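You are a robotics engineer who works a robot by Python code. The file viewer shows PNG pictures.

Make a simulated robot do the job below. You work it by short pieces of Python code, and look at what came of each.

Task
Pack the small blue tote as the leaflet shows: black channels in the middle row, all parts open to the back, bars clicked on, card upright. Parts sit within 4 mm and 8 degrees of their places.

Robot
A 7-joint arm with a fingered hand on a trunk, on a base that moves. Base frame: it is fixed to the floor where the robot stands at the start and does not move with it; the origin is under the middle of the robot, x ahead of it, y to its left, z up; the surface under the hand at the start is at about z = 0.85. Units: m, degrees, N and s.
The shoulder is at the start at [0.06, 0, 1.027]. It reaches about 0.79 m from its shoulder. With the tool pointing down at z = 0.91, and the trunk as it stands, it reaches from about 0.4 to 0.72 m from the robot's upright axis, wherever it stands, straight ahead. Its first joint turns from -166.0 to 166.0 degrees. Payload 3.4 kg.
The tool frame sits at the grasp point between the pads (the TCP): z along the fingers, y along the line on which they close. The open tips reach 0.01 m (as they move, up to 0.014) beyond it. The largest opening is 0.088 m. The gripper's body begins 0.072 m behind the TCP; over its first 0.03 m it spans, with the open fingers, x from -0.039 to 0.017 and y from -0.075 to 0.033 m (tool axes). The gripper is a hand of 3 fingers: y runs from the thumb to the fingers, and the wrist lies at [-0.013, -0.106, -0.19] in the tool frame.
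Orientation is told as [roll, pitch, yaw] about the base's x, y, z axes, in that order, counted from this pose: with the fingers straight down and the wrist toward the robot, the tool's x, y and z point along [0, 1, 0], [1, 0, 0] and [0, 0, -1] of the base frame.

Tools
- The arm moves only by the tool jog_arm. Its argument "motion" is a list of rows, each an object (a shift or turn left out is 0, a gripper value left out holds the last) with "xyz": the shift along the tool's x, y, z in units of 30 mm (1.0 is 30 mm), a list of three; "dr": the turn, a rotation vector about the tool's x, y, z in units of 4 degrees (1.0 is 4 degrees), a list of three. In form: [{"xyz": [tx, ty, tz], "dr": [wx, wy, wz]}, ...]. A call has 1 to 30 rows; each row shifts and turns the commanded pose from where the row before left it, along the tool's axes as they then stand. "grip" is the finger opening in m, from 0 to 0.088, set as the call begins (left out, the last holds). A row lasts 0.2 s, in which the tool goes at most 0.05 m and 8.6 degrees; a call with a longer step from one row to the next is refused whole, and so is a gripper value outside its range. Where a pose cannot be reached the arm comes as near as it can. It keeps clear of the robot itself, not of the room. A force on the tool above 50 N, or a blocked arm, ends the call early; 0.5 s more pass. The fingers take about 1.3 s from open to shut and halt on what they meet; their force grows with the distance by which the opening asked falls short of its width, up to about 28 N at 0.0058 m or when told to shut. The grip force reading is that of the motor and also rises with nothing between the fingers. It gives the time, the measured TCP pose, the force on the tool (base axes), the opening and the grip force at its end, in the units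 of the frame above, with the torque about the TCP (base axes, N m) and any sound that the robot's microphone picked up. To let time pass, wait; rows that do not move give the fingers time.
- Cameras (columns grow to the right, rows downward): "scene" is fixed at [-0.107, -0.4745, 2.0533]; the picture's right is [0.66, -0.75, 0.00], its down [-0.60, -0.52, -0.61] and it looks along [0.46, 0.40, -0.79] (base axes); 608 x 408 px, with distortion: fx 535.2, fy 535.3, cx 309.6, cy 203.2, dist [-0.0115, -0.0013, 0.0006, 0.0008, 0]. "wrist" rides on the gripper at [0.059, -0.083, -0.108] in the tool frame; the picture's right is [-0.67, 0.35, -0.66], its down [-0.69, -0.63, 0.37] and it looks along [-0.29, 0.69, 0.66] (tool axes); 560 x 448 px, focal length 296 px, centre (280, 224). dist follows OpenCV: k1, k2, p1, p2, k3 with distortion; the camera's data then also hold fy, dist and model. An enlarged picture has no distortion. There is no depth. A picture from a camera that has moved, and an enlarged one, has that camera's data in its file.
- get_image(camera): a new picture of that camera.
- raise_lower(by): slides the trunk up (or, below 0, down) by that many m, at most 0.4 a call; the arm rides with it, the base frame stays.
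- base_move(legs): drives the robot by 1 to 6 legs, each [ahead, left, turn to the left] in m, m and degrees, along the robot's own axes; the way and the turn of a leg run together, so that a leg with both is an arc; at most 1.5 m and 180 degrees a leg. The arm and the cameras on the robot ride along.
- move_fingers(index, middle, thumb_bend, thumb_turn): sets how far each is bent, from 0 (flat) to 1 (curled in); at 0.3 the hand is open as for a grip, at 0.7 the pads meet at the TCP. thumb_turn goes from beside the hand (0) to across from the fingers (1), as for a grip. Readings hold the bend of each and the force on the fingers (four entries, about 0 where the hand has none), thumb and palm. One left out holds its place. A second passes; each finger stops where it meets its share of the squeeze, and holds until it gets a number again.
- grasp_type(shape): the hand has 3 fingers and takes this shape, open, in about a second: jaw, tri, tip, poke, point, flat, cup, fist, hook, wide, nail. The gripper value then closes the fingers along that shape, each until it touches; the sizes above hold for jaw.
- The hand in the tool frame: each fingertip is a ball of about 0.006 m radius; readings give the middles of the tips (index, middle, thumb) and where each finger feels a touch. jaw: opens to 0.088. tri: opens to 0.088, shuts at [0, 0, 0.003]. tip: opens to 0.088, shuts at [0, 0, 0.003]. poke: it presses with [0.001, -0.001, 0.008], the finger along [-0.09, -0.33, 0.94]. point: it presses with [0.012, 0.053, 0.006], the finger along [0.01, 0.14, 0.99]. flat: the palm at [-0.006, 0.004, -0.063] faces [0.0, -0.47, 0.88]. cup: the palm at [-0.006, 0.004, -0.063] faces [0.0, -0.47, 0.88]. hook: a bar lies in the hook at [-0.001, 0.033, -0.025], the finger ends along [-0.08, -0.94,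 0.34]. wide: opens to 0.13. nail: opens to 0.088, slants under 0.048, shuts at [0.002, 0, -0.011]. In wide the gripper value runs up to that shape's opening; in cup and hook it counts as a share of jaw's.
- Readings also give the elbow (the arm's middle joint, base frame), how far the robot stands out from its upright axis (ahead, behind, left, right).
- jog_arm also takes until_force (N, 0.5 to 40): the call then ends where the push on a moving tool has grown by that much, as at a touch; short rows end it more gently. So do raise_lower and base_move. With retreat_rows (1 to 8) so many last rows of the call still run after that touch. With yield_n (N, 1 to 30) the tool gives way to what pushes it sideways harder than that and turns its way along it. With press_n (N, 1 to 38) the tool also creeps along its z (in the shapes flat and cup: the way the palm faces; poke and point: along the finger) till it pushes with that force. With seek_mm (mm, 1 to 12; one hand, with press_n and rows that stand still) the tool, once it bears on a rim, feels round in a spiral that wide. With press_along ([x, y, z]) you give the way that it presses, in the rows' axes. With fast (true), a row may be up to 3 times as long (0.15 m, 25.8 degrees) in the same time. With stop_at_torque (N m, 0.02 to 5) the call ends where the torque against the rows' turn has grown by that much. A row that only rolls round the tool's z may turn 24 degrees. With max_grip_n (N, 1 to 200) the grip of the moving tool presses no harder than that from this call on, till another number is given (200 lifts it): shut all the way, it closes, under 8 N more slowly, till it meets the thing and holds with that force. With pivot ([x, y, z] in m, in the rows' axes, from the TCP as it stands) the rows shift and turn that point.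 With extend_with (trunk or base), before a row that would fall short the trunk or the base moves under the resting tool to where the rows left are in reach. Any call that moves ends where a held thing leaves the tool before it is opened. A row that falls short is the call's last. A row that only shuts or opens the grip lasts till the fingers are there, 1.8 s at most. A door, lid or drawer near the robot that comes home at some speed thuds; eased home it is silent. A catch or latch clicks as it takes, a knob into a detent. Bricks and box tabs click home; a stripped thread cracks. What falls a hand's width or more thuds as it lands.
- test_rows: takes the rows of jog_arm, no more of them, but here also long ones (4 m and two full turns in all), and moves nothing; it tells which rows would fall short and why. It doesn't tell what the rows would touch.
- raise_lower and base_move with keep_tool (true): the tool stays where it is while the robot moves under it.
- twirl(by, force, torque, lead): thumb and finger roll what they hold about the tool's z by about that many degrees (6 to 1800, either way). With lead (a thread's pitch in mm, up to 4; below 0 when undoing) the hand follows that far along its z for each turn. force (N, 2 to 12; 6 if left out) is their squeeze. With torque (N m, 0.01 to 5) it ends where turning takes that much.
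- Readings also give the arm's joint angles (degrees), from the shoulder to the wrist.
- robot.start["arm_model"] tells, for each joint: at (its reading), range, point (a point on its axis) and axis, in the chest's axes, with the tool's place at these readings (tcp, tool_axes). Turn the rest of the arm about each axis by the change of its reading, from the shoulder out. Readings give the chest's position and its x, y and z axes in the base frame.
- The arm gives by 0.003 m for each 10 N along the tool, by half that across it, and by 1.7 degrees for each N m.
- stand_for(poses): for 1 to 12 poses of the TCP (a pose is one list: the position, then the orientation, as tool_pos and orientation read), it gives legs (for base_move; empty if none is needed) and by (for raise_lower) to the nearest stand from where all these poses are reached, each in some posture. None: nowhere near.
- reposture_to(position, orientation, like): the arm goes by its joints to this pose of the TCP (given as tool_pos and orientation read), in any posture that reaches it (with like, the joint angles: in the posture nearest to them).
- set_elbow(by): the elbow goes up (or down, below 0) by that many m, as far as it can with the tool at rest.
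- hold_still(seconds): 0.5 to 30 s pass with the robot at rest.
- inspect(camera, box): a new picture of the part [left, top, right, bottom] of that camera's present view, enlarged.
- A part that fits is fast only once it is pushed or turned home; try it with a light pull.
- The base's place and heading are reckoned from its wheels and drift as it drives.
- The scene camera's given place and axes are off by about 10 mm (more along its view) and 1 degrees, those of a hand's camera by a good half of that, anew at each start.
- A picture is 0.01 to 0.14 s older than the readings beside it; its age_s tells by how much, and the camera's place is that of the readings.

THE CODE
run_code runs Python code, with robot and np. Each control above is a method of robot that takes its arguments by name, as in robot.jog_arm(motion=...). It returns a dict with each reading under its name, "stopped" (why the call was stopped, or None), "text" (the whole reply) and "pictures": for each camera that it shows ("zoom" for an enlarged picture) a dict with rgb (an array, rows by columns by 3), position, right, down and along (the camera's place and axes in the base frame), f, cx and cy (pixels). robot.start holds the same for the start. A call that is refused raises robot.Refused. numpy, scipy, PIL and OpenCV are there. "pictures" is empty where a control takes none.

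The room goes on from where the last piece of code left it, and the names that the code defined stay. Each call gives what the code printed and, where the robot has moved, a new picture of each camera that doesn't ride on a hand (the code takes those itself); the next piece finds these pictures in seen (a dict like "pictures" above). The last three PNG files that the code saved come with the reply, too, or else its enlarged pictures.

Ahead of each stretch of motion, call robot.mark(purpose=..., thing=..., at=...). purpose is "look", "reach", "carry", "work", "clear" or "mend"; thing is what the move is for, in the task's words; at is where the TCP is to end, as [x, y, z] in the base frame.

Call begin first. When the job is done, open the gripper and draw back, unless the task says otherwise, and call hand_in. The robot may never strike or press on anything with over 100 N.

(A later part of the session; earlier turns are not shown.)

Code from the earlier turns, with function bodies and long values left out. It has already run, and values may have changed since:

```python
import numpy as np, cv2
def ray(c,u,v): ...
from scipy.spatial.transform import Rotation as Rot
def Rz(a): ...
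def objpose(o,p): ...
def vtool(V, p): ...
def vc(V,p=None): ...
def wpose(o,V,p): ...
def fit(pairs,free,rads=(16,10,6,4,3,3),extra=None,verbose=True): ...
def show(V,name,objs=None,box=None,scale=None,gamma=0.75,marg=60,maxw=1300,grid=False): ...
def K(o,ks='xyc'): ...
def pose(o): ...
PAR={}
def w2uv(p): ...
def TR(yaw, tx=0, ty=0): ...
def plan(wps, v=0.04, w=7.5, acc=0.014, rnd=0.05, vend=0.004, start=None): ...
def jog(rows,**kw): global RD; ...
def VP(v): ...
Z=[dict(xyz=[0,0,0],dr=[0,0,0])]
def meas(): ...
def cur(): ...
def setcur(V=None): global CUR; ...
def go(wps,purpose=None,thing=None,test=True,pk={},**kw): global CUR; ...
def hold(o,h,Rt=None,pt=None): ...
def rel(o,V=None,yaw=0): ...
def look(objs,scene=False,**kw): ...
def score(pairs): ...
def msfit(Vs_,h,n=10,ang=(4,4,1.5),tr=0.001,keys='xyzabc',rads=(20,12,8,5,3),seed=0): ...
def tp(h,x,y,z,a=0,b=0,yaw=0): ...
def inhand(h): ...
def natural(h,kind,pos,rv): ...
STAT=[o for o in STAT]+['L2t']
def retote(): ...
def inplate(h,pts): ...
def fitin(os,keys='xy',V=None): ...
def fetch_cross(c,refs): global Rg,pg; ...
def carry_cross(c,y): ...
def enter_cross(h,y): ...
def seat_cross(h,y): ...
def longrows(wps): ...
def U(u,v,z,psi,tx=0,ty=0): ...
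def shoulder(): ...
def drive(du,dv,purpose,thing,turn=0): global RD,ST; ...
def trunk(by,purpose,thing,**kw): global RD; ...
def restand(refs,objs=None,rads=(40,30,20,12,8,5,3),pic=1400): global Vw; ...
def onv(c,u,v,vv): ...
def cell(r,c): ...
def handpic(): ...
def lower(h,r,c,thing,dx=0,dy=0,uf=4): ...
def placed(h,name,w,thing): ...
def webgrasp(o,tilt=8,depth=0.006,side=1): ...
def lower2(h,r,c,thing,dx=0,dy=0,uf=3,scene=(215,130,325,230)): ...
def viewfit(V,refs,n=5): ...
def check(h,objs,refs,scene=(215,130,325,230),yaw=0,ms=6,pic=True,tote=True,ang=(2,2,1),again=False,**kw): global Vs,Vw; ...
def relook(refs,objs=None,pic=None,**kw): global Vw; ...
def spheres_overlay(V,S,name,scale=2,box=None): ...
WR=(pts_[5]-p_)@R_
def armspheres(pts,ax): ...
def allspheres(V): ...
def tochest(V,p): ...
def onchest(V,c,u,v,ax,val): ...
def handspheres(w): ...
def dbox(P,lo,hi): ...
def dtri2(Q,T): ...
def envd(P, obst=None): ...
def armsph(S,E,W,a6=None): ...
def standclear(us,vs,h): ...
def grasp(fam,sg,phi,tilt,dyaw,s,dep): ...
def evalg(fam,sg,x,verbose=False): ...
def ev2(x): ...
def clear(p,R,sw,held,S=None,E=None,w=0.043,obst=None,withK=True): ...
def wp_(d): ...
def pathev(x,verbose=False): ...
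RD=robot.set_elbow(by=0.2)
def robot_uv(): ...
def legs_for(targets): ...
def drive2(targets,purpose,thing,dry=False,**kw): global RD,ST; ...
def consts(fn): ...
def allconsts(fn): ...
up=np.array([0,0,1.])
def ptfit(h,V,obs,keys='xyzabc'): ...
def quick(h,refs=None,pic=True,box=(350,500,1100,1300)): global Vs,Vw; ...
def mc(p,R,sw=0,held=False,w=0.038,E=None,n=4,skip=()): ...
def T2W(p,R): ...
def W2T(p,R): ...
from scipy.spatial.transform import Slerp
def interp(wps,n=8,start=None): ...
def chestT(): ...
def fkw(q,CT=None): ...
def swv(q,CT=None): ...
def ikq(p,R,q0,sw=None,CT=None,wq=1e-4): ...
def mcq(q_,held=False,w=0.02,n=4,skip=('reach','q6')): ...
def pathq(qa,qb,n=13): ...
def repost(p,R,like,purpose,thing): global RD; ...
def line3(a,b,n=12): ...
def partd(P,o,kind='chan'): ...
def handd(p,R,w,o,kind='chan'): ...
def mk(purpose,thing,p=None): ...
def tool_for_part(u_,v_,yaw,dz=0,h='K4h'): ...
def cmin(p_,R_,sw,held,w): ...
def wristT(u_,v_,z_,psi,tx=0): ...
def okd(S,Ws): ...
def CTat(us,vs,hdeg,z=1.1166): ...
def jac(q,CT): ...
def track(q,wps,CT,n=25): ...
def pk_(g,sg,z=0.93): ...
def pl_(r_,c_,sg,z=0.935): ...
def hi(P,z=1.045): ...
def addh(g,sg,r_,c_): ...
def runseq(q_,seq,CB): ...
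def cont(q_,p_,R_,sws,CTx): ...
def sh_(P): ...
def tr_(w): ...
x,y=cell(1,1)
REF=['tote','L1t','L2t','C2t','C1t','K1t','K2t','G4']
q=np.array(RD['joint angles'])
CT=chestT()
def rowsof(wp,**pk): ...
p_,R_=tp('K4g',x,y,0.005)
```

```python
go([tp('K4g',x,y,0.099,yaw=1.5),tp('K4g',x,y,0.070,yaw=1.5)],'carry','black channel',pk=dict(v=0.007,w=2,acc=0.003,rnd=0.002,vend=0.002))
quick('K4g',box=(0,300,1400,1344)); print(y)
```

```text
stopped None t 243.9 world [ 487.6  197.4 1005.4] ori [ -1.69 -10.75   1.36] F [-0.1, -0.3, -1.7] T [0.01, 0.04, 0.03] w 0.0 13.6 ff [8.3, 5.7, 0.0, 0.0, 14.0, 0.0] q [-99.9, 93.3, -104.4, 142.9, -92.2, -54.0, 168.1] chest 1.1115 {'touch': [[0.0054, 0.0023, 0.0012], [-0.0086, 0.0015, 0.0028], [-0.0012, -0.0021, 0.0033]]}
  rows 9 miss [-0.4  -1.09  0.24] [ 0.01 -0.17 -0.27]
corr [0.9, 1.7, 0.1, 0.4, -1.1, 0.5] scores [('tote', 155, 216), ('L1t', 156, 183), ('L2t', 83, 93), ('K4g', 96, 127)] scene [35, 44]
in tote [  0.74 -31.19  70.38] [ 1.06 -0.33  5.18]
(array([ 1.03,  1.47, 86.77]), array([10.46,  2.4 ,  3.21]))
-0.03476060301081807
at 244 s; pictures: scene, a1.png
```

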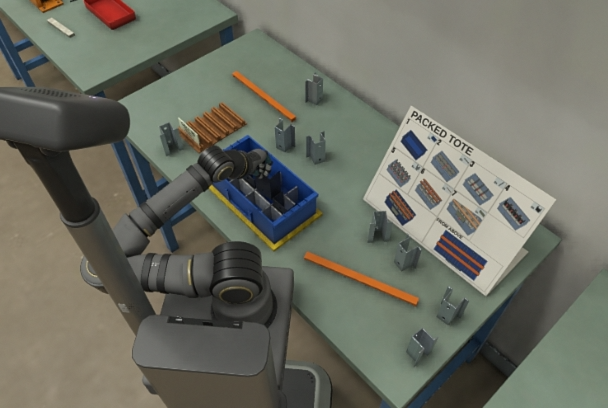

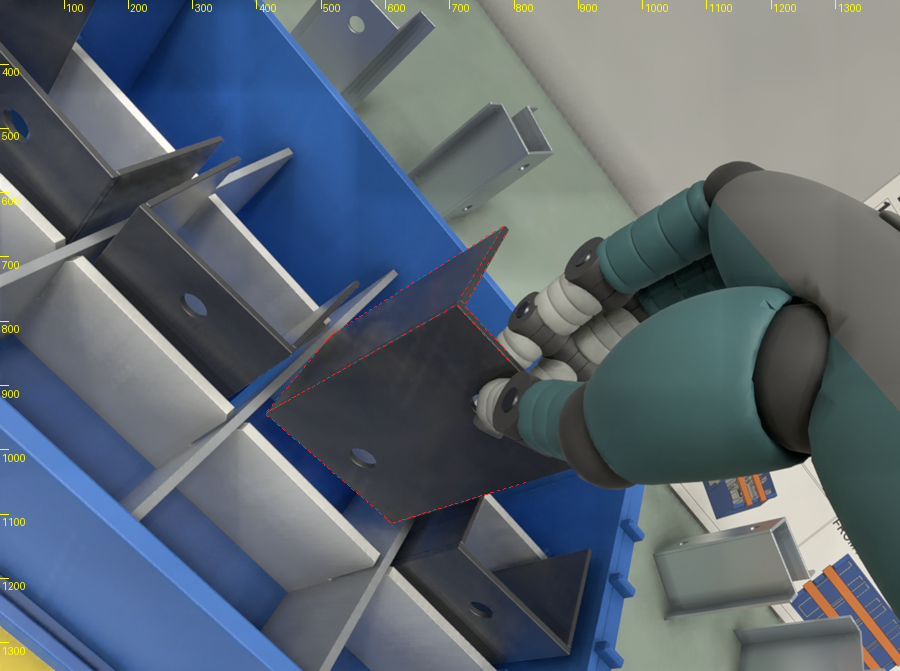

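```python
pkd=dict(v=0.005,w=1.5,acc=0.003,rnd=0.001,vend=0.002)
ok=None
for yw in (1.5,2.5,3.5):
    w_=[tp('K4g',x,y,0.068,yaw=yw),tp('K4g',x,y,0.002,yaw=yw)]
    t=robot.test_rows(motion=rowsof(w_,**pkd))['text'].split('\n')[0]; print(yw,t[:150])
    if 'every row' in t and ok is None: ok=yw
yw=max(ok,2.5)
go([tp('K4g',x,y,0.068,yaw=yw),tp('K4g',x,y,0.002,yaw=yw)],'carry','black channel',pk=pkd,until_force=3)
quick('K4g',box=(0,300,1400,1344))
```

```text
1.5 would fall short: row 5 (row 5: joint 7 at its end (1 is at the shoulder); short by 0.003 m and 1.0 degrees; another posture of the arm reaches the la
2.5 would fall short: row 11 (row 11: joint 7 at its end (1 is at the shoulder); short by 0.004 m and 1.0 degrees; another posture of the arm reaches the 
3.5 every row is in reach
stopped stopped in row 16: the force on the tool changed by as much as was asked; the commanded pose now lies on the row's line, as far along as the tool got t 247.8 world [489.7 195.2 939.7] ori [ -2.65 -10.43  -0.02] F [0.2, 0.7, -1.6] T [0.03, 0.05, 0.01] w 0.0 13.8 ff [8.6, 5.4, 0.0, 0.0, 14.0, 0.0] q [-101.9, 96.7, -89.5, 143.5, -82.3, -47.8, 171.9] chest 1.1145 {'touch': [[0.0034, 0.0024, 0.0024], [-0.0093, 0.0011, 0.0027], [-0.0003, -0.0022, 0.0027]], 'stopped in row 16': "the force on the tool changed by as much as was asked; the commanded pose now lies on the row's line, as far along as the tool got"}
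  rows 16 miss [ 1.67 -2.5   2.46] [ 0.05 -0.05  0.09]
corr [-0.9, 1.7, 0.3, -1.2, 1.3, -0.3] scores [('tote', 100, 143), ('L1t', 177, 220), ('L2t', 71, 88), ('K4g', 47, 61)] scene [18, 19]
in tote [  1.38 -36.27   5.17] [ 0.44 -0.29  0.79]
(array([ 0.13,  1.98, 86.51]), array([10.17,  2.58,  6.03]))
at 248 s; pictures: scene, a1.png
```

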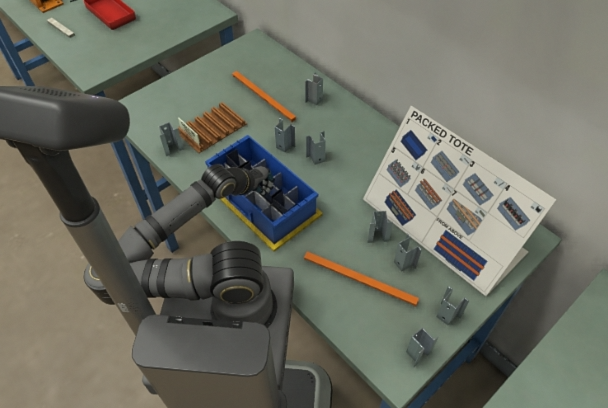

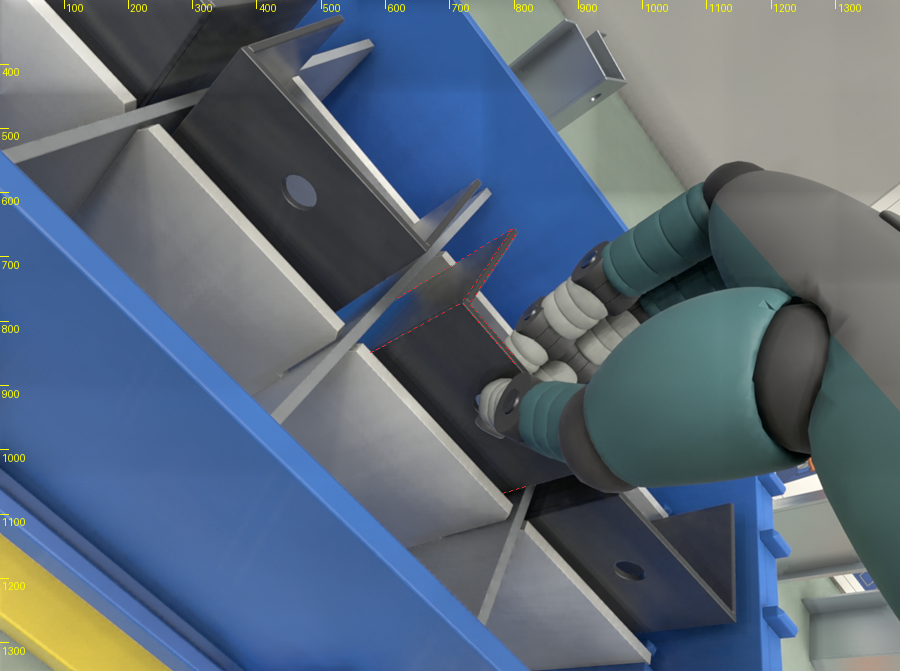

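```python
placed('K4g','K4t',0.014,'black channel')
pa,Ra=cur(); CT=chestT(); q=np.array(RD['joint angles'])
for dz in (0.05,0.08,0.11): print(dz,tr_([(pa+dz*up,Ra)]),'|',tr_([(pa+0.025*up,Ra),(pa+dz*up,Rz(np.radians(6))@Ra)]))
# finger room in end cells for a straddle
for w in (0.0225,0.0255,0.027):
    C_,r_=handspheres(w)
    for dep in (0.008,0.010,0.012):
        zr=-(dep+0.005)   # rim level in tool z
        sel=C_[:,2]>zr-0.004
        out=[]
        for sg in (1,-1):
            e=[sg*c_[1]+(r if c_[2]>zr else np.sqrt(max(r*r-(c_[2]-zr)**2,0))) for c_,r in zip(C_,r_) if c_[2]+r>zr]
            out.append(round(max(e)*1000,1))
        print('tip centre',w,'depth',dep,'reach out below rim: fingers, thumb',out)
print(np.c_[C_,r_].round(4)[10:])
```

```text
stopped None t 249.3 world [489.7 195.3 939.4] ori [ -2.65 -10.47  -0.02] F [0.0, -0.6, 0.2] T [-0.01, 0.02, 0.0] w 0.0141 0.0 ff [0.0, 0.1, 0.0, 0.0, 0.0, 0.1] q [-101.9, 96.7, -89.4, 143.4, -82.3, -47.8, 172.0] chest 1.1146 {'mean force': [0.18, 0.35, -0.09]}
0.05 every row is in reach | every row is in reach
0.08 every row is in reach | every row is in reach
0.11 every row is in reach | every row is in reach
tip centre 0.0225 depth 0.008 reach out below rim: fingers, thumb [np.float64(39.8), np.float64(37.0)]
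tip centre 0.0225 depth 0.01 reach out below rim: fingers, thumb [np.float64(41.1), np.float64(37.0)]
tip centre 0.0225 depth 0.012 reach out below rim: fingers, thumb [np.float64(41.7), np.float64(37.0)]
tip centre 0.0255 depth 0.008 reach out below rim: fingers, thumb [np.float64(42.2), np.float64(39.0)]
tip centre 0.0255 depth 0.01 reach out below rim: fingers, thumb [np.float64(43.0), np.float64(39.0)]
tip centre 0.0255 depth 0.012 reach out below rim: fingers, thumb [np.float64(43.7), np.float64(39.0)]
tip centre 0.027 depth 0.008 reach out below rim: fingers, thumb [np.float64(43.4), np.float64(40.0)]
tip centre 0.027 depth 0.01 reach out below rim: fingers, thumb [np.float64(44.0), np.float64(40.0)]
tip centre 0.027 depth 0.012 reach out below rim: fingers, thumb [np.float64(44.6), np.float64(40.0)]
[[ 0.011   0.0395 -0.029   0.0085]
 [ 0.011   0.0318 -0.0485  0.008 ]
 [ 0.011   0.024  -0.068   0.009 ]
 [-0.0112  0.0354 -0.007   0.008 ]
 [-0.0126  0.0377 -0.018   0.007 ]
 [-0.014   0.04   -0.029   0.0085]
 [-0.014   0.032  -0.0485  0.008 ]
 [-0.014   0.024  -0.068   0.009 ]
 [ 0.     -0.031  -0.011   0.009 ]
 [ 0.     -0.0323 -0.026   0.008 ]
 [ 0.     -0.0335 -0.041   0.01  ]
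 [ 0.     -0.03   -0.062   0.014 ]
 [ 0.005   0.027   0.003   0.006 ]
 [-0.0095  0.028   0.003   0.006 ]
 [ 0.     -0.028   0.002   0.007 ]]
at 249 s; pictures: scene
```

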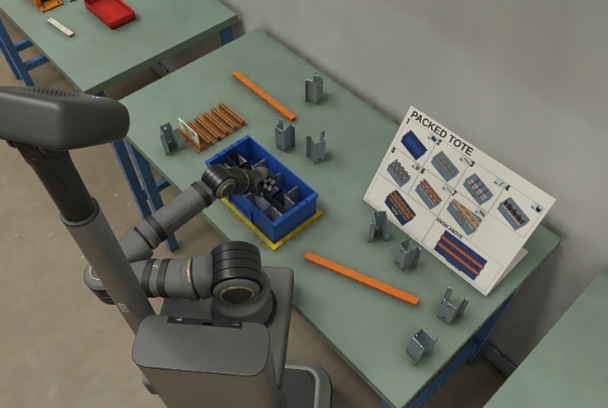

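```python
def hatgrasp(g,sg,tilt=0,dth=0.0055,xp=-0.003,R_t=None):
    """straddle; thumb ball centre dth below the top; tilt>0 leans the hand toward the fingers"""
    Ro,to=R_t or objpose(g,PAR)
    yaw=np.degrees(np.arctan2(Ro[1,0],Ro[0,0]))
    Rg=TR(yaw+sg*90,tilt)
    hw=(PAR['hW']/2+0.005)/np.cos(np.radians(tilt))
    th=to+Ro@np.array([xp,-sg*(PAR['hW']/2+0.005),PAR['hH']-dth])
    return th-Rg@np.array([0,-hw,0.003]),Rg
p_,R_=hatgrasp('G4',-1,16); print(w2uv(p_),w2uv(p_+R_@WR),(p_+R_@np.array([0,0.0228,0.003]))[2]-0.9396,(p_+R_@np.array([0,-0.0228,0.003]))[2]-0.9396)
res_=[]
for dz in (0.07,0.11):
  qa,e_,mm=track(q,[(pa+dz*up,Ra)],CT)
  for fr in (0.3,0.6,1.0):
    for z_ in (0.99,1.04,1.10):
      pv=pa+(p_-pa)*fr; pv[2]=z_
      for fo in (0.3,1.0):
        Rv=Slerp([0,1],Rot.from_matrix([Ra,R_]))(fo).as_matrix()
        for sw in (0.0,0.4,0.8):
          qb,e_=ikq(pv,Rv,np.array([-10,45,-20,90,-40,45,100.]),sw,CT)
          if e_>0.002 or qb[5]<5: continue
          dev,zm,L_=pathq(qa,qb); res_.append((dev,zm,L_,dz,fr,z_,fo,sw,qb.round(0)))
res_=[r_ for r_ in res_ if r_[1]>0.985]; res_.sort(key=lambda r_:r_[0])
for r_ in res_[:14]: print(np.round(r_[:8],3),r_[8])
```

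```text
[0.698  0.2956 0.9307] [0.6471 0.3008 1.1424] -0.01802947871584648 -0.0054604152905913805
[0.034 1.034 0.242 0.11  0.6   1.04  0.3   0.4  ] [-51.  25. -60. 107.  -8.  29.  49.]
[0.04  0.99  0.167 0.07  0.3   0.99  0.3   0.4  ] [-71.  24. -71. 125. -21.  22.  69.]
[0.046 1.001 0.224 0.07  0.6   1.04  0.3   0.4  ] [-51.  25. -60. 107.  -8.  29.  49.]
[0.052 0.993 0.32  0.11  1.    1.04  0.3   0.4  ] [-20.  37. -39.  82.  -2.  35.  39.]
[0.054 1.049 0.284 0.11  0.6   1.1   0.3   0.4  ] [-58.  22. -69. 101.  -6.  39.  43.]
[0.061 0.99  0.201 0.11  0.3   0.99  0.3   0.4  ] [-71.  24. -71. 125. -21.  22.  69.]
[0.066 1.009 0.355 0.07  1.    1.04  0.3   0.8  ] [-35.  50. -65.  82.  34.  39.  17.]
[0.067 0.989 0.351 0.07  1.    0.99  0.3   0.8  ] [-34.  54. -62.  85.  37.  32.  16.]
[0.067 1.009 0.273 0.07  0.6   1.1   0.3   0.4  ] [-58.  22. -69. 101.  -6.  39.  43.]
[0.068 1.009 0.24  0.07  0.3   1.04  0.3   0.4  ] [-85.  22. -86. 122. -14.  29.  58.]
[0.072 1.009 0.367 0.07  0.6   1.1   0.3   0.8  ] [-65.  41. -88. 101.  29.  42.  18.]
[0.072 1.009 0.443 0.07  1.    1.04  1.    0.8  ] [-15.  57. -56.  52.  31.  71.  39.]
[0.072 1.009 0.372 0.07  1.    1.1   0.3   0.8  ] [-34.  46. -68.  75.  30.  47.  18.]
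[0.072 1.009 0.344 0.07  0.6   1.04  0.3   0.8  ] [-62.  44. -82. 107.  35.  33.  17.]
at 249 s; pictures: none, as the robot has not moved
```

```python
go([(pa+0.085*up,Ra)],'clear','black channel',pk=dict(v=0.03,acc=0.008,vend=0.006))
relook(['tote','L1t','L2t','C1t','C2t','K1t','K2t','G4'],pic=900)
fitin(['K4t','K1t','K2t','K3t'],'xyc')
qa=np.array(RD['joint angles'])
pv=pa+(p_-pa)*0.7; pv[2]=1.04; Rv=Slerp([0,1],Rot.from_matrix([Ra,R_]))(0.4).as_matrix()
qb,e_=ikq(pv,Rv,np.array([-40,30,-50,100,-8,30,50.]),0.4); print(qb.round(0),e_,pathq(qa,qb))
print([mcq(qa+(qb-qa)*t_,n=1) for t_ in np.linspace(0,1,6)])
if pathq(qa,qb)[1]>0.99: repost(pv,Rv,qb,'reach','grey bracket')
```

```text
stopped None t 251.3 world [ 487.3  196.  1025.1] ori [ -2.67 -10.34   0.09] F [0.6, 0.4, -0.3] T [0.0, -0.05, -0.02] w 0.0144 0.1 ff [0.0, 0.1, 0.0, 0.1, 0.0, 0.1] q [-98.5, 92.6, -108.9, 140.6, -98.6, -56.7, 170.3] chest 1.1127 {}
  rows 7 miss [-2.4   0.67  0.69] [-0.02  0.13  0.11]
corr [1.0, 0.8, 0.4, -0.8, -0.1, -1.8] [('tote', 184, 243), ('L1t', 142, 168), ('L2t', 118, 123), ('C1t', 16, 51), ('C2t', 51, 107), ('K1t', 80, 120), ('K2t', 58, 81), ('G4', 79, 102)]
K4t [  1.79 -36.82   5.3 ] [-0.    0.    1.01]
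K1t [ 1.27 35.83  5.3 ] [-0.    0.    2.78]
K2t [  1.   101.43   5.3 ] [ 0.   -0.   -2.17]
K3t [  -0.65 -102.09    5.3 ] [-0.    0.    2.26]
[-39.  28. -52.  99.  -4.  34.  45.] 6.578072210806046e-08 (np.float64(0.04332159571638275), np.float64(1.0101898587008604), np.float64(0.2607800443359744))
['[0.46  0.255 1.027] E[0.02 0.21 1.11] tote:59 table:161 ', '[0.532 0.296 1.011] E[0.07 0.24 1.16] tote:42 G4:127 G3:', '[0.596 0.309 1.008] E[0.13 0.25 1.21] tote:43 G4:83 G3:9', '[0.642 0.294 1.011] E[0.18 0.23 1.26] G4:65 tote:73 G3:9', '[0.653 0.275 1.014] E[0.23 0.2  1.3 ] G4:67 tote:86 G3:1', '[0.627 0.283 1.04 ] E[0.25 0.15 1.33] tote:92 G4:92 G3:1']
stopped None t 253.8 world [ 657.9  204.  1039.2] ori [ -0.05   0.11 -11.31] F [0.8, 0.0, 0.0] T [-0.03, 0.04, 0.01] w 0.0144 0.1 ff [0.0, 0.0, 0.0, 0.0, 0.0, 0.1] q [-38.9, 28.6, -51.7, 98.3, -4.0, 34.6, 45.8] chest 1.114 {}
at 254 s; pictures: scene, a1.png
```

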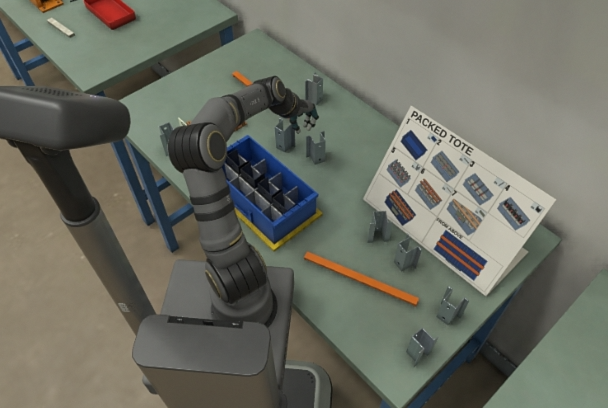

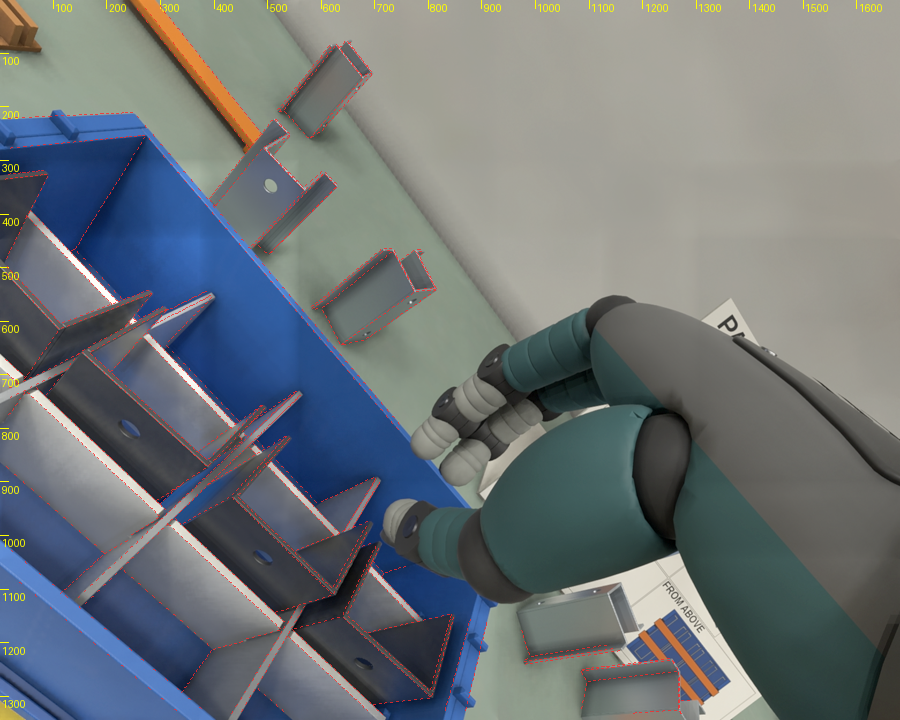

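```python
Vw=look(STAT)[0]
viewfit(Vw,['G3','G2','tote','BA']); print([round(PAR[k]*1000,1) for k in VP(Vw['id'])],pose('G4'),score([(Vw,'G4')]))
fit([(Vw,'G4')],K('G4'),rads=(6,4,3,3),verbose=False); print(pose('G4'),score([(Vw,'G4')]))
setcur(Vw)
pg,Rg=hatgrasp('G4',-1,16)
print(tr_([(pg+0.04*up,Rg),(pg,Rg),(pg+0.12*up,Rg),hi(U(0.526,0.393,0.935,-90,16)),U(0.526,0.393,0.935,-90,16)]))
print(tr_([(pg+0.04*up,Rg),(pg,Rg),(pg+0.12*up,Rg),hi(U(0.428,0.393,0.935,-90,16)),U(0.428,0.393,0.935,-90,16)]))
print([handd(pg+dz*up,Rg,0.031,'G4','hat') for dz in (0.03,0.02,0.01,0)])
go([(pg+0.04*up,Rg),(pg,Rg)],'reach','grey bracket',pk=dict(v=0.022,w=5,acc=0.007,rnd=0.012,vend=0.003),grip=0.05)
relook(['G4','G3','G2'],pic=900)
```

```text
[-0.5, 0.3, 0.4, -0.4, -2.8, -1.3] [729.71 210.56   0.     0.     0.    62.76] (np.float64(82.89276996986497), 119)
[729.55 210.64   0.     0.     0.    62.54] (np.float64(85.17353141968391), 119)
every row is in reach
every row is in reach
[(np.float64(10.1), np.int64(22), array([0.005, 0.031, 0.003])), (np.float64(6.9), np.int64(22), array([0.005, 0.031, 0.003])), (np.float64(6.9), np.int64(22), array([0.005, 0.031, 0.003])), (np.float64(6.6), np.int64(24), array([ 0.   , -0.032,  0.002]))]
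stopped None t 257.0 world [728.4 207.  931.3] ori [ -0.23  16.12 -27.16] F [0.5, 0.0, 0.5] T [0.0, 0.01, -0.02] w 0.051 0.1 ff [0.0, 0.1, 0.0, 0.0, 0.0, 0.0] q [-9.5, 58.1, -35.5, 61.8, 15.7, 53.5, 46.4] chest 1.114 {}
  rows 10 miss [-0.47 -0.57  0.51] [-0.14  0.21  0.36]
corr [-1.5, 1.3, -0.7, -1.2, -0.1, -1.3] [('G4', 131, 184), ('G3', 51, 62), ('G2', 0, 0)]
at 257 s; pictures: scene, a1.png
```

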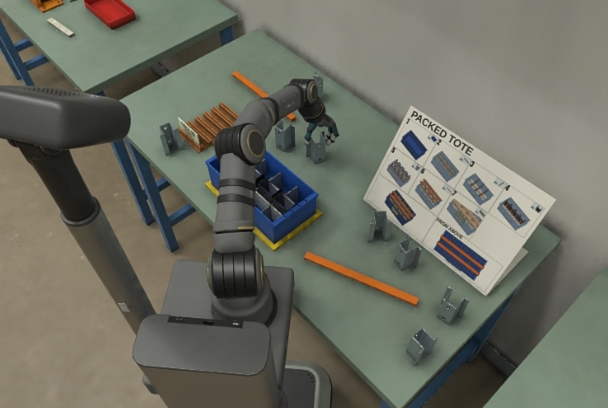

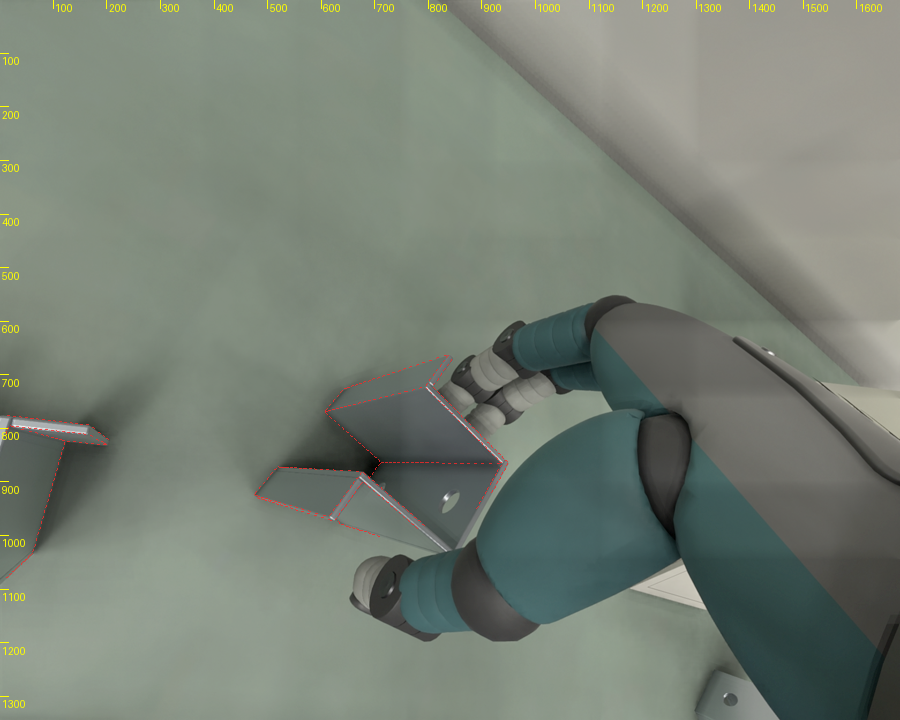

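```python
setcur(Vw)
mk('reach','grey bracket')
jog(Z,grip=0.0,max_grip_n=16)
hold('G4','G4h'); STAT.remove('G4'); print(inhand('G4h'),RD['fingertips'],RD['bend'])
Vw=look(STAT+['G4h'])[0]
msfit([Vw],'G4h',n=5,ang=(3,2,2),quiet=False); print(inhand('G4h'))
R_,t_=wpose('G4h',Vw,PAR); print(w2uv(t_),Rot.from_matrix(R_).as_euler('ZYX',degrees=True))
show(Vw,'a1.png',objs=['G4h'],box=(450,550,1250,1250),maxw=1200,gamma=0.6)
```

```text
stopped None t 258.8 world [728.1 206.6 930.8] ori [ -0.22  15.93 -27.23] F [-0.1, -0.6, 0.4] T [-0.04, -0.1, 0.0] w 0.0285 16.0 ff [10.5, 5.2, 0.1, 0.0, 15.3, 0.0] q [-9.4, 58.2, -35.5, 61.8, 15.7, 53.4, 46.4] chest 1.114 {'mean force': [0.22, -0.3, -0.08], 'touch': [[0.0051, 0.0175, 0.0037], [-0.009, 0.0157, 0.0038], [-0.0002, -0.0191, 0.0019]]}
(array([ 3.7 , 23.5 , 76.83]), array([-12.86, -12.37, -89.11])) [[0.006, 0.0205, 0.0035], [-0.0081, 0.0198, 0.0034], [0.0003, -0.0225, 0.0029]] [0.57, 0.57, 0.56, 1.0]
msfit G4h [(86, 165), (108, 164), (87, 165), (122, 164), (122, 164)]
(array([ 4.09, 18.41, 77.56]), array([-12.48, -11.08, -87.65]))
[0.6951 0.2994 0.8512] [60.9421 -0.412   0.8685]
at 259 s; pictures: scene, a1.png
```

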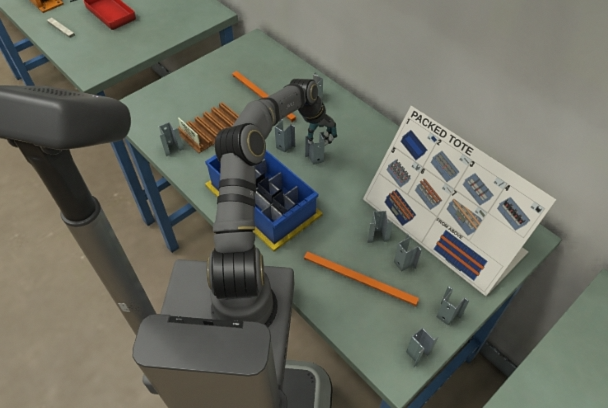

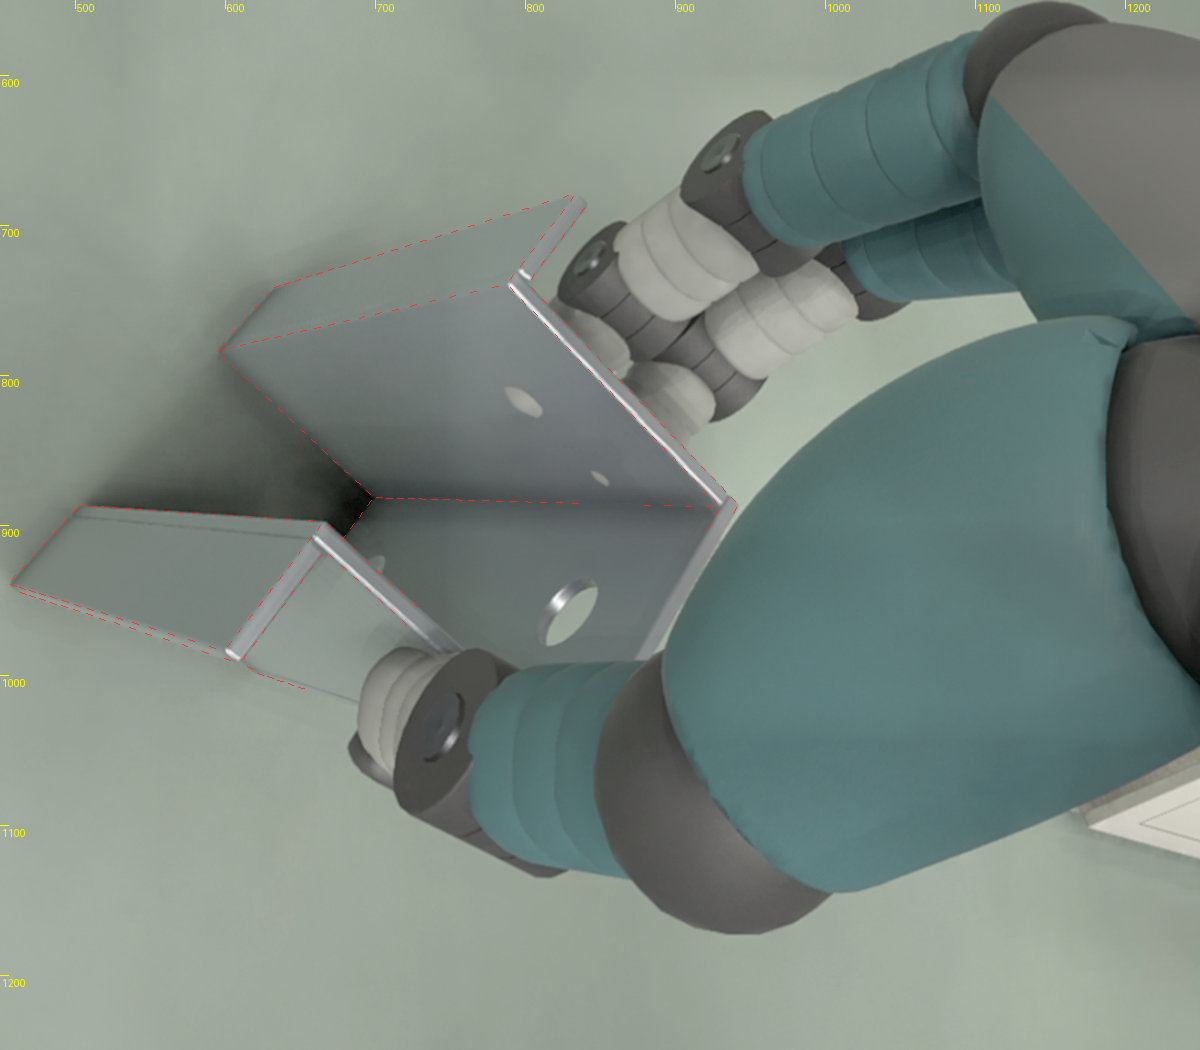

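```python
Rt_,pt_=vtool(Vw,PAR); c=vc(Vw)
if np.shape(Rt_)!=(3,3): Rt_,pt_=pt_,Rt_
def tray(px):
    o_=Rt_.T@(np.array(c['position'])-pt_); d=ray(c,*px); d=d[1] if isinstance(d,tuple) else d
    return o_,Rt_.T@d
def onx(px,x_): o_,d=tray(px); return o_+d*(x_-o_[0])/d[0]
P_=lambda a,b:(450+a/1.5,550+b/1.5)
for x_ in (0.005,0.006,0.007,0.008):
    cen=onx(P_(443,727),x_); pts=[onx(P_(*a),x_) for a in [(475,650),(440,665),(405,720),(393,770),(405,805),(432,805)]]
    print(x_,(cen*1000).round(1),[round(np.linalg.norm(a-cen)*1000,1) for a in pts],'near bottom',(onx(P_(405,808),x_)*1000).round(1),'far bottom',(onx(P_(545,876),-x_)*1000).round(1))
print('nail',[(onx(P_(*a),0.0035)*1000).round(1) for a in [(348,748),(358,735),(392,790)]])
print('index dip',[(onx(P_(590,258),x_)*1000).round(1) for x_ in (0.011,0.012,0.013)],'pip',[(onx(P_(720,152),x_)*1000).round(1) for x_ in (0.013,0.014,0.015)])
Rh,th=objpose('G4h',PAR)
def inpart(P): return ((np.array(P)-th)@Rh*1000).round(1)
print('thumb tip in part',inpart([0.0003,-0.0225,0.0029]),'IP',inpart(onx(P_(443,727),0.007)*[0,1,1]),'index',inpart([0.006,0.0205,0.0035]),'middle',inpart([-0.0081,0.0198,0.0034]))
```

```text
0.005 [  5.  -29.2 -10.4] [np.float64(7.8), np.float64(8.7), np.float64(7.0), np.float64(6.1), np.float64(7.1), np.float64(8.2)] near bottom [  5.  -36.6 -10.2] far bottom [ -5.  -37.2 -18.3]
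0.006 [  6.  -30.  -12.1] [np.float64(7.7), np.float64(8.6), np.float64(6.9), np.float64(6.0), np.float64(7.0), np.float64(8.1)] near bottom [  6.  -37.3 -12. ] far bottom [ -6.  -36.6 -16.9]
0.007 [  7.  -30.8 -13.9] [np.float64(7.5), np.float64(8.4), np.float64(6.8), np.float64(5.9), np.float64(6.9), np.float64(7.9)] near bottom [  7.  -38.  -13.7] far bottom [ -7.  -36.  -15.5]
0.008 [  8.  -31.6 -15.6] [np.float64(7.4), np.float64(8.3), np.float64(6.7), np.float64(5.8), np.float64(6.8), np.float64(7.8)] near bottom [  8.  -38.6 -15.5] far bottom [ -8.  -35.5 -14.2]
nail [array([  3.5, -28.7,   7.3]), array([  3.5, -27.4,   6.6]), array([  3.5, -33.7,  -4.2])]
index dip [array([11. , 27.8, -6.6]), array([12. , 25.8, -8.6]), array([ 13. ,  23.9, -10.7])] pip [array([ 13. ,  33.1, -27.4]), array([ 14. ,  30.9, -29.1]), array([ 15. ,  28.7, -30.8])]
thumb tip in part [-3.5 20.  82.8] IP [ -3.7  23.6 101.1] index [  3.4 -21.2  70.9] middle [-10.7 -21.   71.4]
at 259 s; pictures: none, as the robot has not moved
```

```python
def carry_hat(h,r_,c_,dx=0,dy=0,via=None,refs=None,zl=0.118,ms=6):
    global Vw
    x,y=cell(r_,c_); pa,Ra=cur()
    w_=[(pa+0.015*up,Ra),(pa+zl*up,Ra)]+(via or [])+[tp(h,x+dx,y+dy,0.116),tp(h,x+dx,y+dy,0.104)]
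    t=tr_(w_+[tp(h,x+dx,y+dy,0.003)]); print(t)
    assert 'every row' in t
    go(w_,'carry','grey bracket',pk=dict(v=0.04,w=7.5,acc=0.012,rnd=0.03,vend=0.003))
    check(h,STAT,refs or REF,ms=ms,ang=(2,2,2),pic=False); print(inhand(h),'target',round(x*1000,1),round(y*1000,1),'sw %.2f'%swv(np.array(RD['joint angles'])))
    show(Vw,'a1.png',objs=['tote',h],box=(0,200,1400,1344),maxw=900)
REF=['tote','L1t','L2t','C2t','C1t','K1t','K2t','K4t']
carry_hat('G4h',2,3,dy=-0.001)
```

```text
every row is in reach
stopped None t 262.5 world [ 568.5  320.7 1034.5] ori [ -0.63  15.5  -95.49] F [0.0, -0.3, -3.0] T [-0.03, 0.0, 0.0] w 0.028 15.9 ff [9.5, 5.1, 0.1, 0.1, 14.7, 0.0] q [-33.5, 53.4, -46.6, 54.4, 19.2, 97.8, 127.1] chest 1.114 {'touch': [[0.0049, 0.0165, 0.0038], [-0.009, 0.016, 0.0043], [0.0003, -0.0188, 0.0025]]}
  rows 17 miss [ 1.38 -1.54  0.52] [ 0.39 -0.09 -0.14]
corr [-1.0, 1.0, 0.1, -0.6, 0.6, 0.9] scores [('tote', 230, 288), ('L1t', 2, 2), ('L2t', 46, 67), ('G4h', 100, 163)] scene [25, 41]
in tote [ 46.8  104.78 104.21] [2.34 1.77 1.09]
(array([ 1.54, 15.86, 78.78]), array([ -9.46, -11.02, -88.74])) target 49.0 103.1 sw 0.65
at 263 s; pictures: scene, a1.png
```

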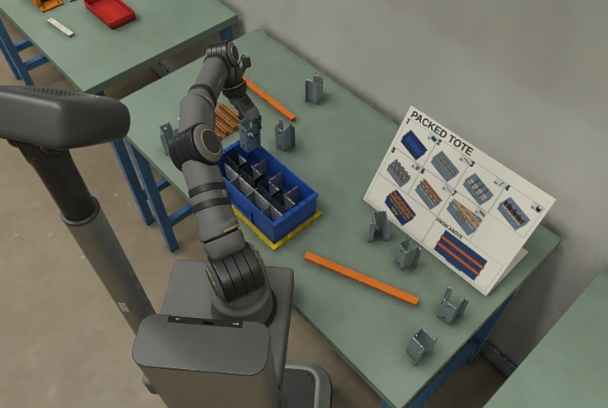

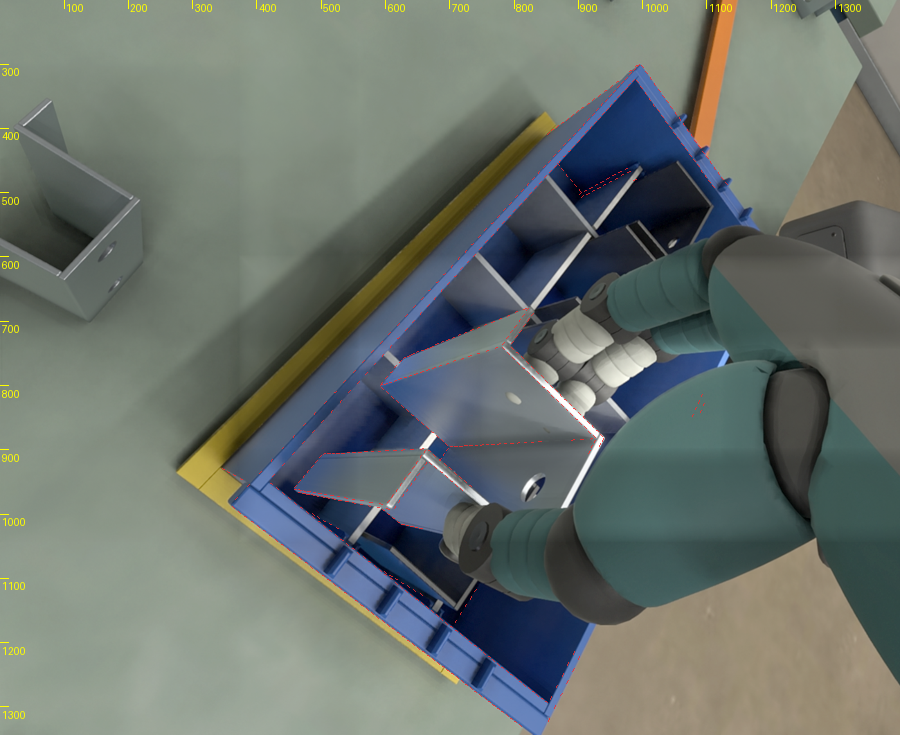

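```python
def enter_hat(h,r_,c_,dx=0,dy=0,refs=None,z=0.02,pic=True):
    x,y=cell(r_,c_)
    go([tp(h,x+dx,y+dy,0.102),tp(h,x+dx,y+dy,z)],'carry','grey bracket',pk=dict(v=0.005,w=2,acc=0.004,rnd=0.001,vend=0.003),until_force=3)
    check(h,STAT,refs or REF,ms=4,ang=(1.5,1.5,1.5),pic=False); print(inhand(h),'target',round(x*1000,1),round(y*1000,1))
    if pic: show(Vw,'a1.png',objs=['tote',h],box=(200,400,1300,1344),maxw=900)
enter_hat('G4h',2,3,dy=-0.0005)
```

```text
stopped None t 266.7 world [568.7 322.4 950.1] ori [  1.31  13.2  -96.06] F [0.1, 0.2, -2.0] T [-0.01, 0.0, -0.02] w 0.0279 16.3 ff [9.5, 5.1, 0.0, 0.0, 14.5, 0.0] q [-36.2, 60.9, -47.0, 59.9, 22.0, 88.2, 130.0] chest 1.1138 {'touch': [[0.0055, 0.0162, 0.0037], [-0.0086, 0.0159, 0.0041], [0.0, -0.019, 0.0025]]}
  rows 19 miss [ 1.39 -0.46 -0.47] [ 0.1  -0.2  -0.01]
corr [-1.2, -0.1, 0.7, -1.0, 0.3, -0.1] scores [('tote', 236, 308), ('L1t', 1, 2), ('L2t', 25, 37), ('G4h', 66, 108)] scene [22, 26]
in tote [ 48.92 102.51  20.29] [ 0.25  0.4  -0.31]
(array([ 0.95, 15.51, 78.77]), array([ -8.88, -11.29, -88.39])) target 49.0 103.1
at 267 s; pictures: scene, a1.png
```

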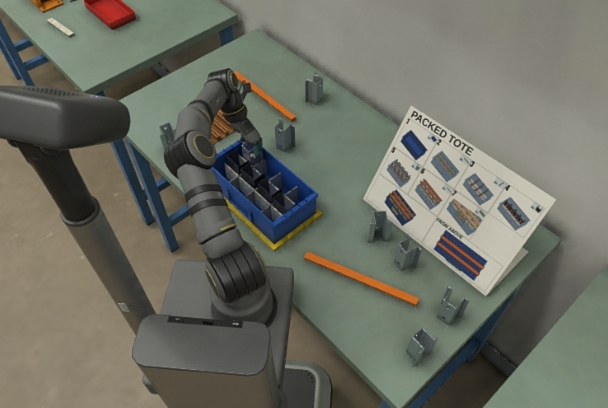

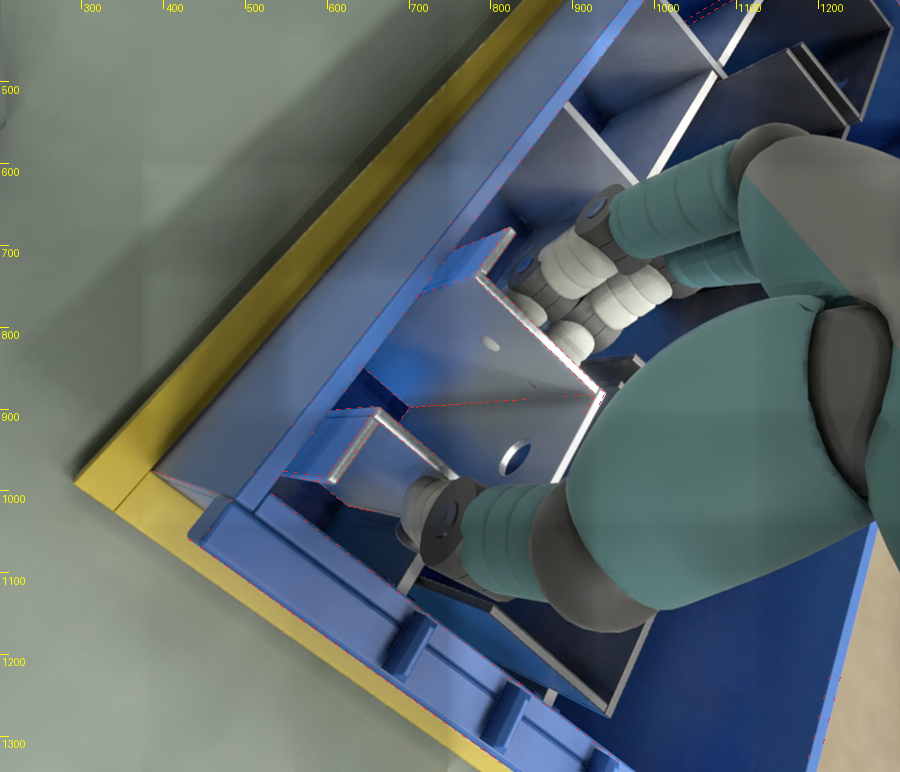

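```python
def seat_hat(h,name,r_,c_,dx=0,dy=0,w=0.036,refs=None):
    x,y=cell(r_,c_)
    go([tp(h,x+dx,y+dy,0.014),tp(h,x+dx,y+dy,0.002)],'carry','grey bracket',pk=dict(v=0.004,w=1,acc=0.003,rnd=0.001,vend=0.002),until_force=3)
    check(h,STAT,refs or REF,ms=3,ang=(1,1,1),pic=False)
    pos,ang=rel(h,Vw)
    if pos[2]<6.6 and np.hypot(pos[0]-x*1000,pos[1]-y*1000)<2.6:
        placed(h,name,w,'grey bracket'); return True
    print('NOT released'); show(Vw,'a1.png',objs=['tote',h],box=(200,400,1300,1344),maxw=900); return False
if seat_hat('G4h','G4t',2,3,dy=-0.0007):
    relook(REF,pic=None); fitin(['G4t'],'xyc'); show(Vw,'a1.png',objs=['tote','G4t'],box=(200,400,1300,1344),maxw=1100)
```

```text
stopped stopped in row 6: the force on the tool changed by as much as was asked; the commanded pose now lies on the row's line, as far along as the tool got t 268.6 world [566.7 322.3 935.5] ori [  1.58  12.68 -95.53] F [-0.1, 0.3, -0.8] T [0.02, 0.03, -0.01] w 0.0277 16.1 ff [9.8, 5.4, 0.0, 0.0, 15.1, 0.1] q [-36.5, 62.4, -46.4, 60.3, 22.0, 86.4, 130.3] chest 1.1138 {'touch': [[0.0049, 0.0155, 0.0046], [-0.0092, 0.0164, 0.0043], [0.0001, -0.0188, 0.0021]], 'stopped in row 6': "the force on the tool changed by as much as was asked; the commanded pose now lies on the row's line, as far along as the tool got"}
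  rows 6 miss [-0.35 -0.27  3.11] [-0.2   0.14  0.17]
corr [0.0, 1.0, -0.3, 0.9, -0.7, 0.7] scores [('tote', 204, 304), ('L1t', 1, 2), ('L2t', 26, 35), ('G4h', 59, 100)] scene [15, 18]
in tote [ 48.58 103.38   5.11] [ 0.13 -0.15  0.58]
stopped None t 269.6 world [566.8 322.3 935.8] ori [  1.59  12.68 -95.52] F [0.1, 0.7, -0.1] T [0.04, -0.02, -0.04] w 0.0352 0.1 ff [0.0, 0.0, 0.2, 0.0, 0.0, 0.1] q [-36.5, 62.4, -46.4, 60.3, 22.0, 86.4, 130.3] chest 1.1138 {'mean force': [-0.37, -0.26, -0.03]}
corr [-0.0, 1.2, -0.5, -0.2, -0.6, 1.1] [('tote', 215, 292), ('L1t', 1, 2), ('L2t', 24, 30), ('C2t', 7, 11), ('C1t', 0, 1), ('K1t', 6, 16), ('K2t', 7, 44), ('K4t', 9, 18)]
G4t [ 48.58 103.56   5.3 ] [ 0.  -0.   0.4]
at 270 s; pictures: scene, a1.png
```

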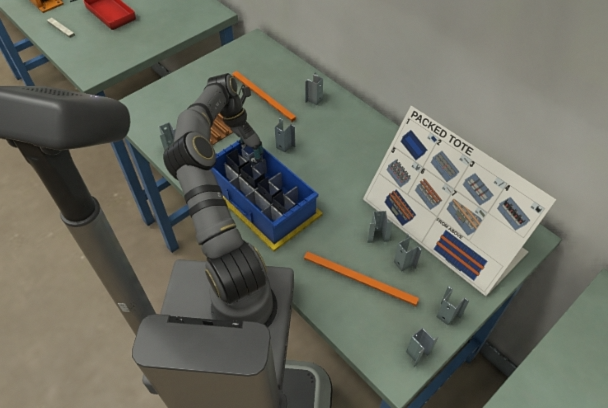

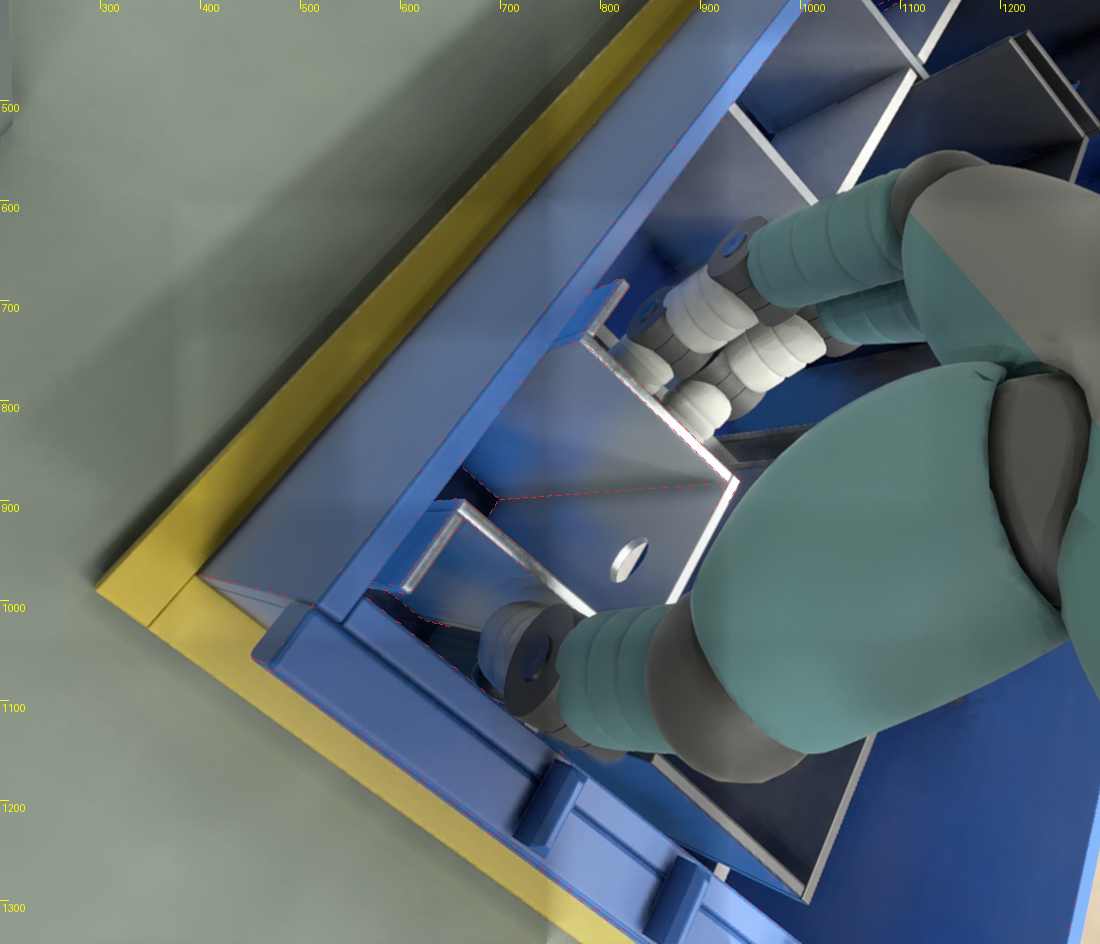

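```python
def goto_hat(g,sg,tilt,xp=-0.003,via=None,refs=(),z=0.995,pic=True,dth=0.0055):
    global Vw
    pa,Ra=cur(); pg,Rg=hatgrasp(g,sg,tilt,xp=xp,dth=dth)
    w_=[(pa+0.03*up,Ra),(np.r_[pa[:2],z],Ra)]+(via or [])+[(np.r_[pg[:2],z],Rg),(pg+0.04*up,Rg)]
    t=tr_(w_+[(pg,Rg)]); print(t); assert 'every row' in t
    go(w_,'reach','grey bracket',pk=dict(v=0.045,w=7.5,acc=0.012,rnd=0.025,vend=0.004))
    Vw=look(STAT)[0]; old=pose(g).copy()
    fit([(Vw,g)],K(g),rads=(20,14,8,5,3,3),verbose=False); print(old,pose(g),score([(Vw,g)]),'sw %.2f'%swv(np.array(RD['joint angles'])))
    if pic: show(Vw,'a1.png',box=(0,0,1680,1344),maxw=900)
def grab_hat(g,sg,tilt,xp=-0.003,dth=0.0055):
    global Vw
    pg,Rg=hatgrasp(g,sg,tilt,xp=xp,dth=dth)
    go([(pg+0.028*up,Rg),(pg,Rg)],'reach','grey bracket',pk=dict(v=0.012,w=2,acc=0.005,rnd=0.004,vend=0.003),grip=0.05)
    jog(Z,grip=0.0,max_grip_n=16)
    hold(g,g+'h'); STAT.remove(g)
    Vw=look(STAT+[g+'h'])[0]
    msfit([Vw],g+'h',n=6,ang=(3,2,2),tr=0.002,quiet=False); print(inhand(g+'h'))
    R_,t_=wpose(g+'h',Vw,PAR); print(w2uv(t_),Rot.from_matrix(R_).as_euler('ZYX',degrees=True))
    show(Vw,'a1.png',objs=[g+'h'],box=(350,500,1250,1250),maxw=800,gamma=0.6)
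goto_hat('G7',-1,17)
```

```text
every row is in reach
stopped None t 275.2 world [ 534.6 -361.5  971.6] ori [ -0.16  16.82 -92.33] F [0.1, 0.3, 0.2] T [0.0, -0.02, -0.02] w 0.0345 0.1 ff [0.0, 0.1, 0.0, 0.1, 0.0, 0.1] q [43.5, 39.0, -47.4, 92.6, 18.2, 45.4, 35.9] chest 1.1125 {}
  rows 22 miss [ 0.46 -2.96  1.31] [-0.17  0.16 -0.26]
[ 537.17 -357.81    0.      0.      0.     -2.02] [ 537.82 -359.22    0.      0.      0.     -1.73] (np.float64(101.41990578007163), 152) sw 0.49
at 275 s; pictures: scene, a1.png
```

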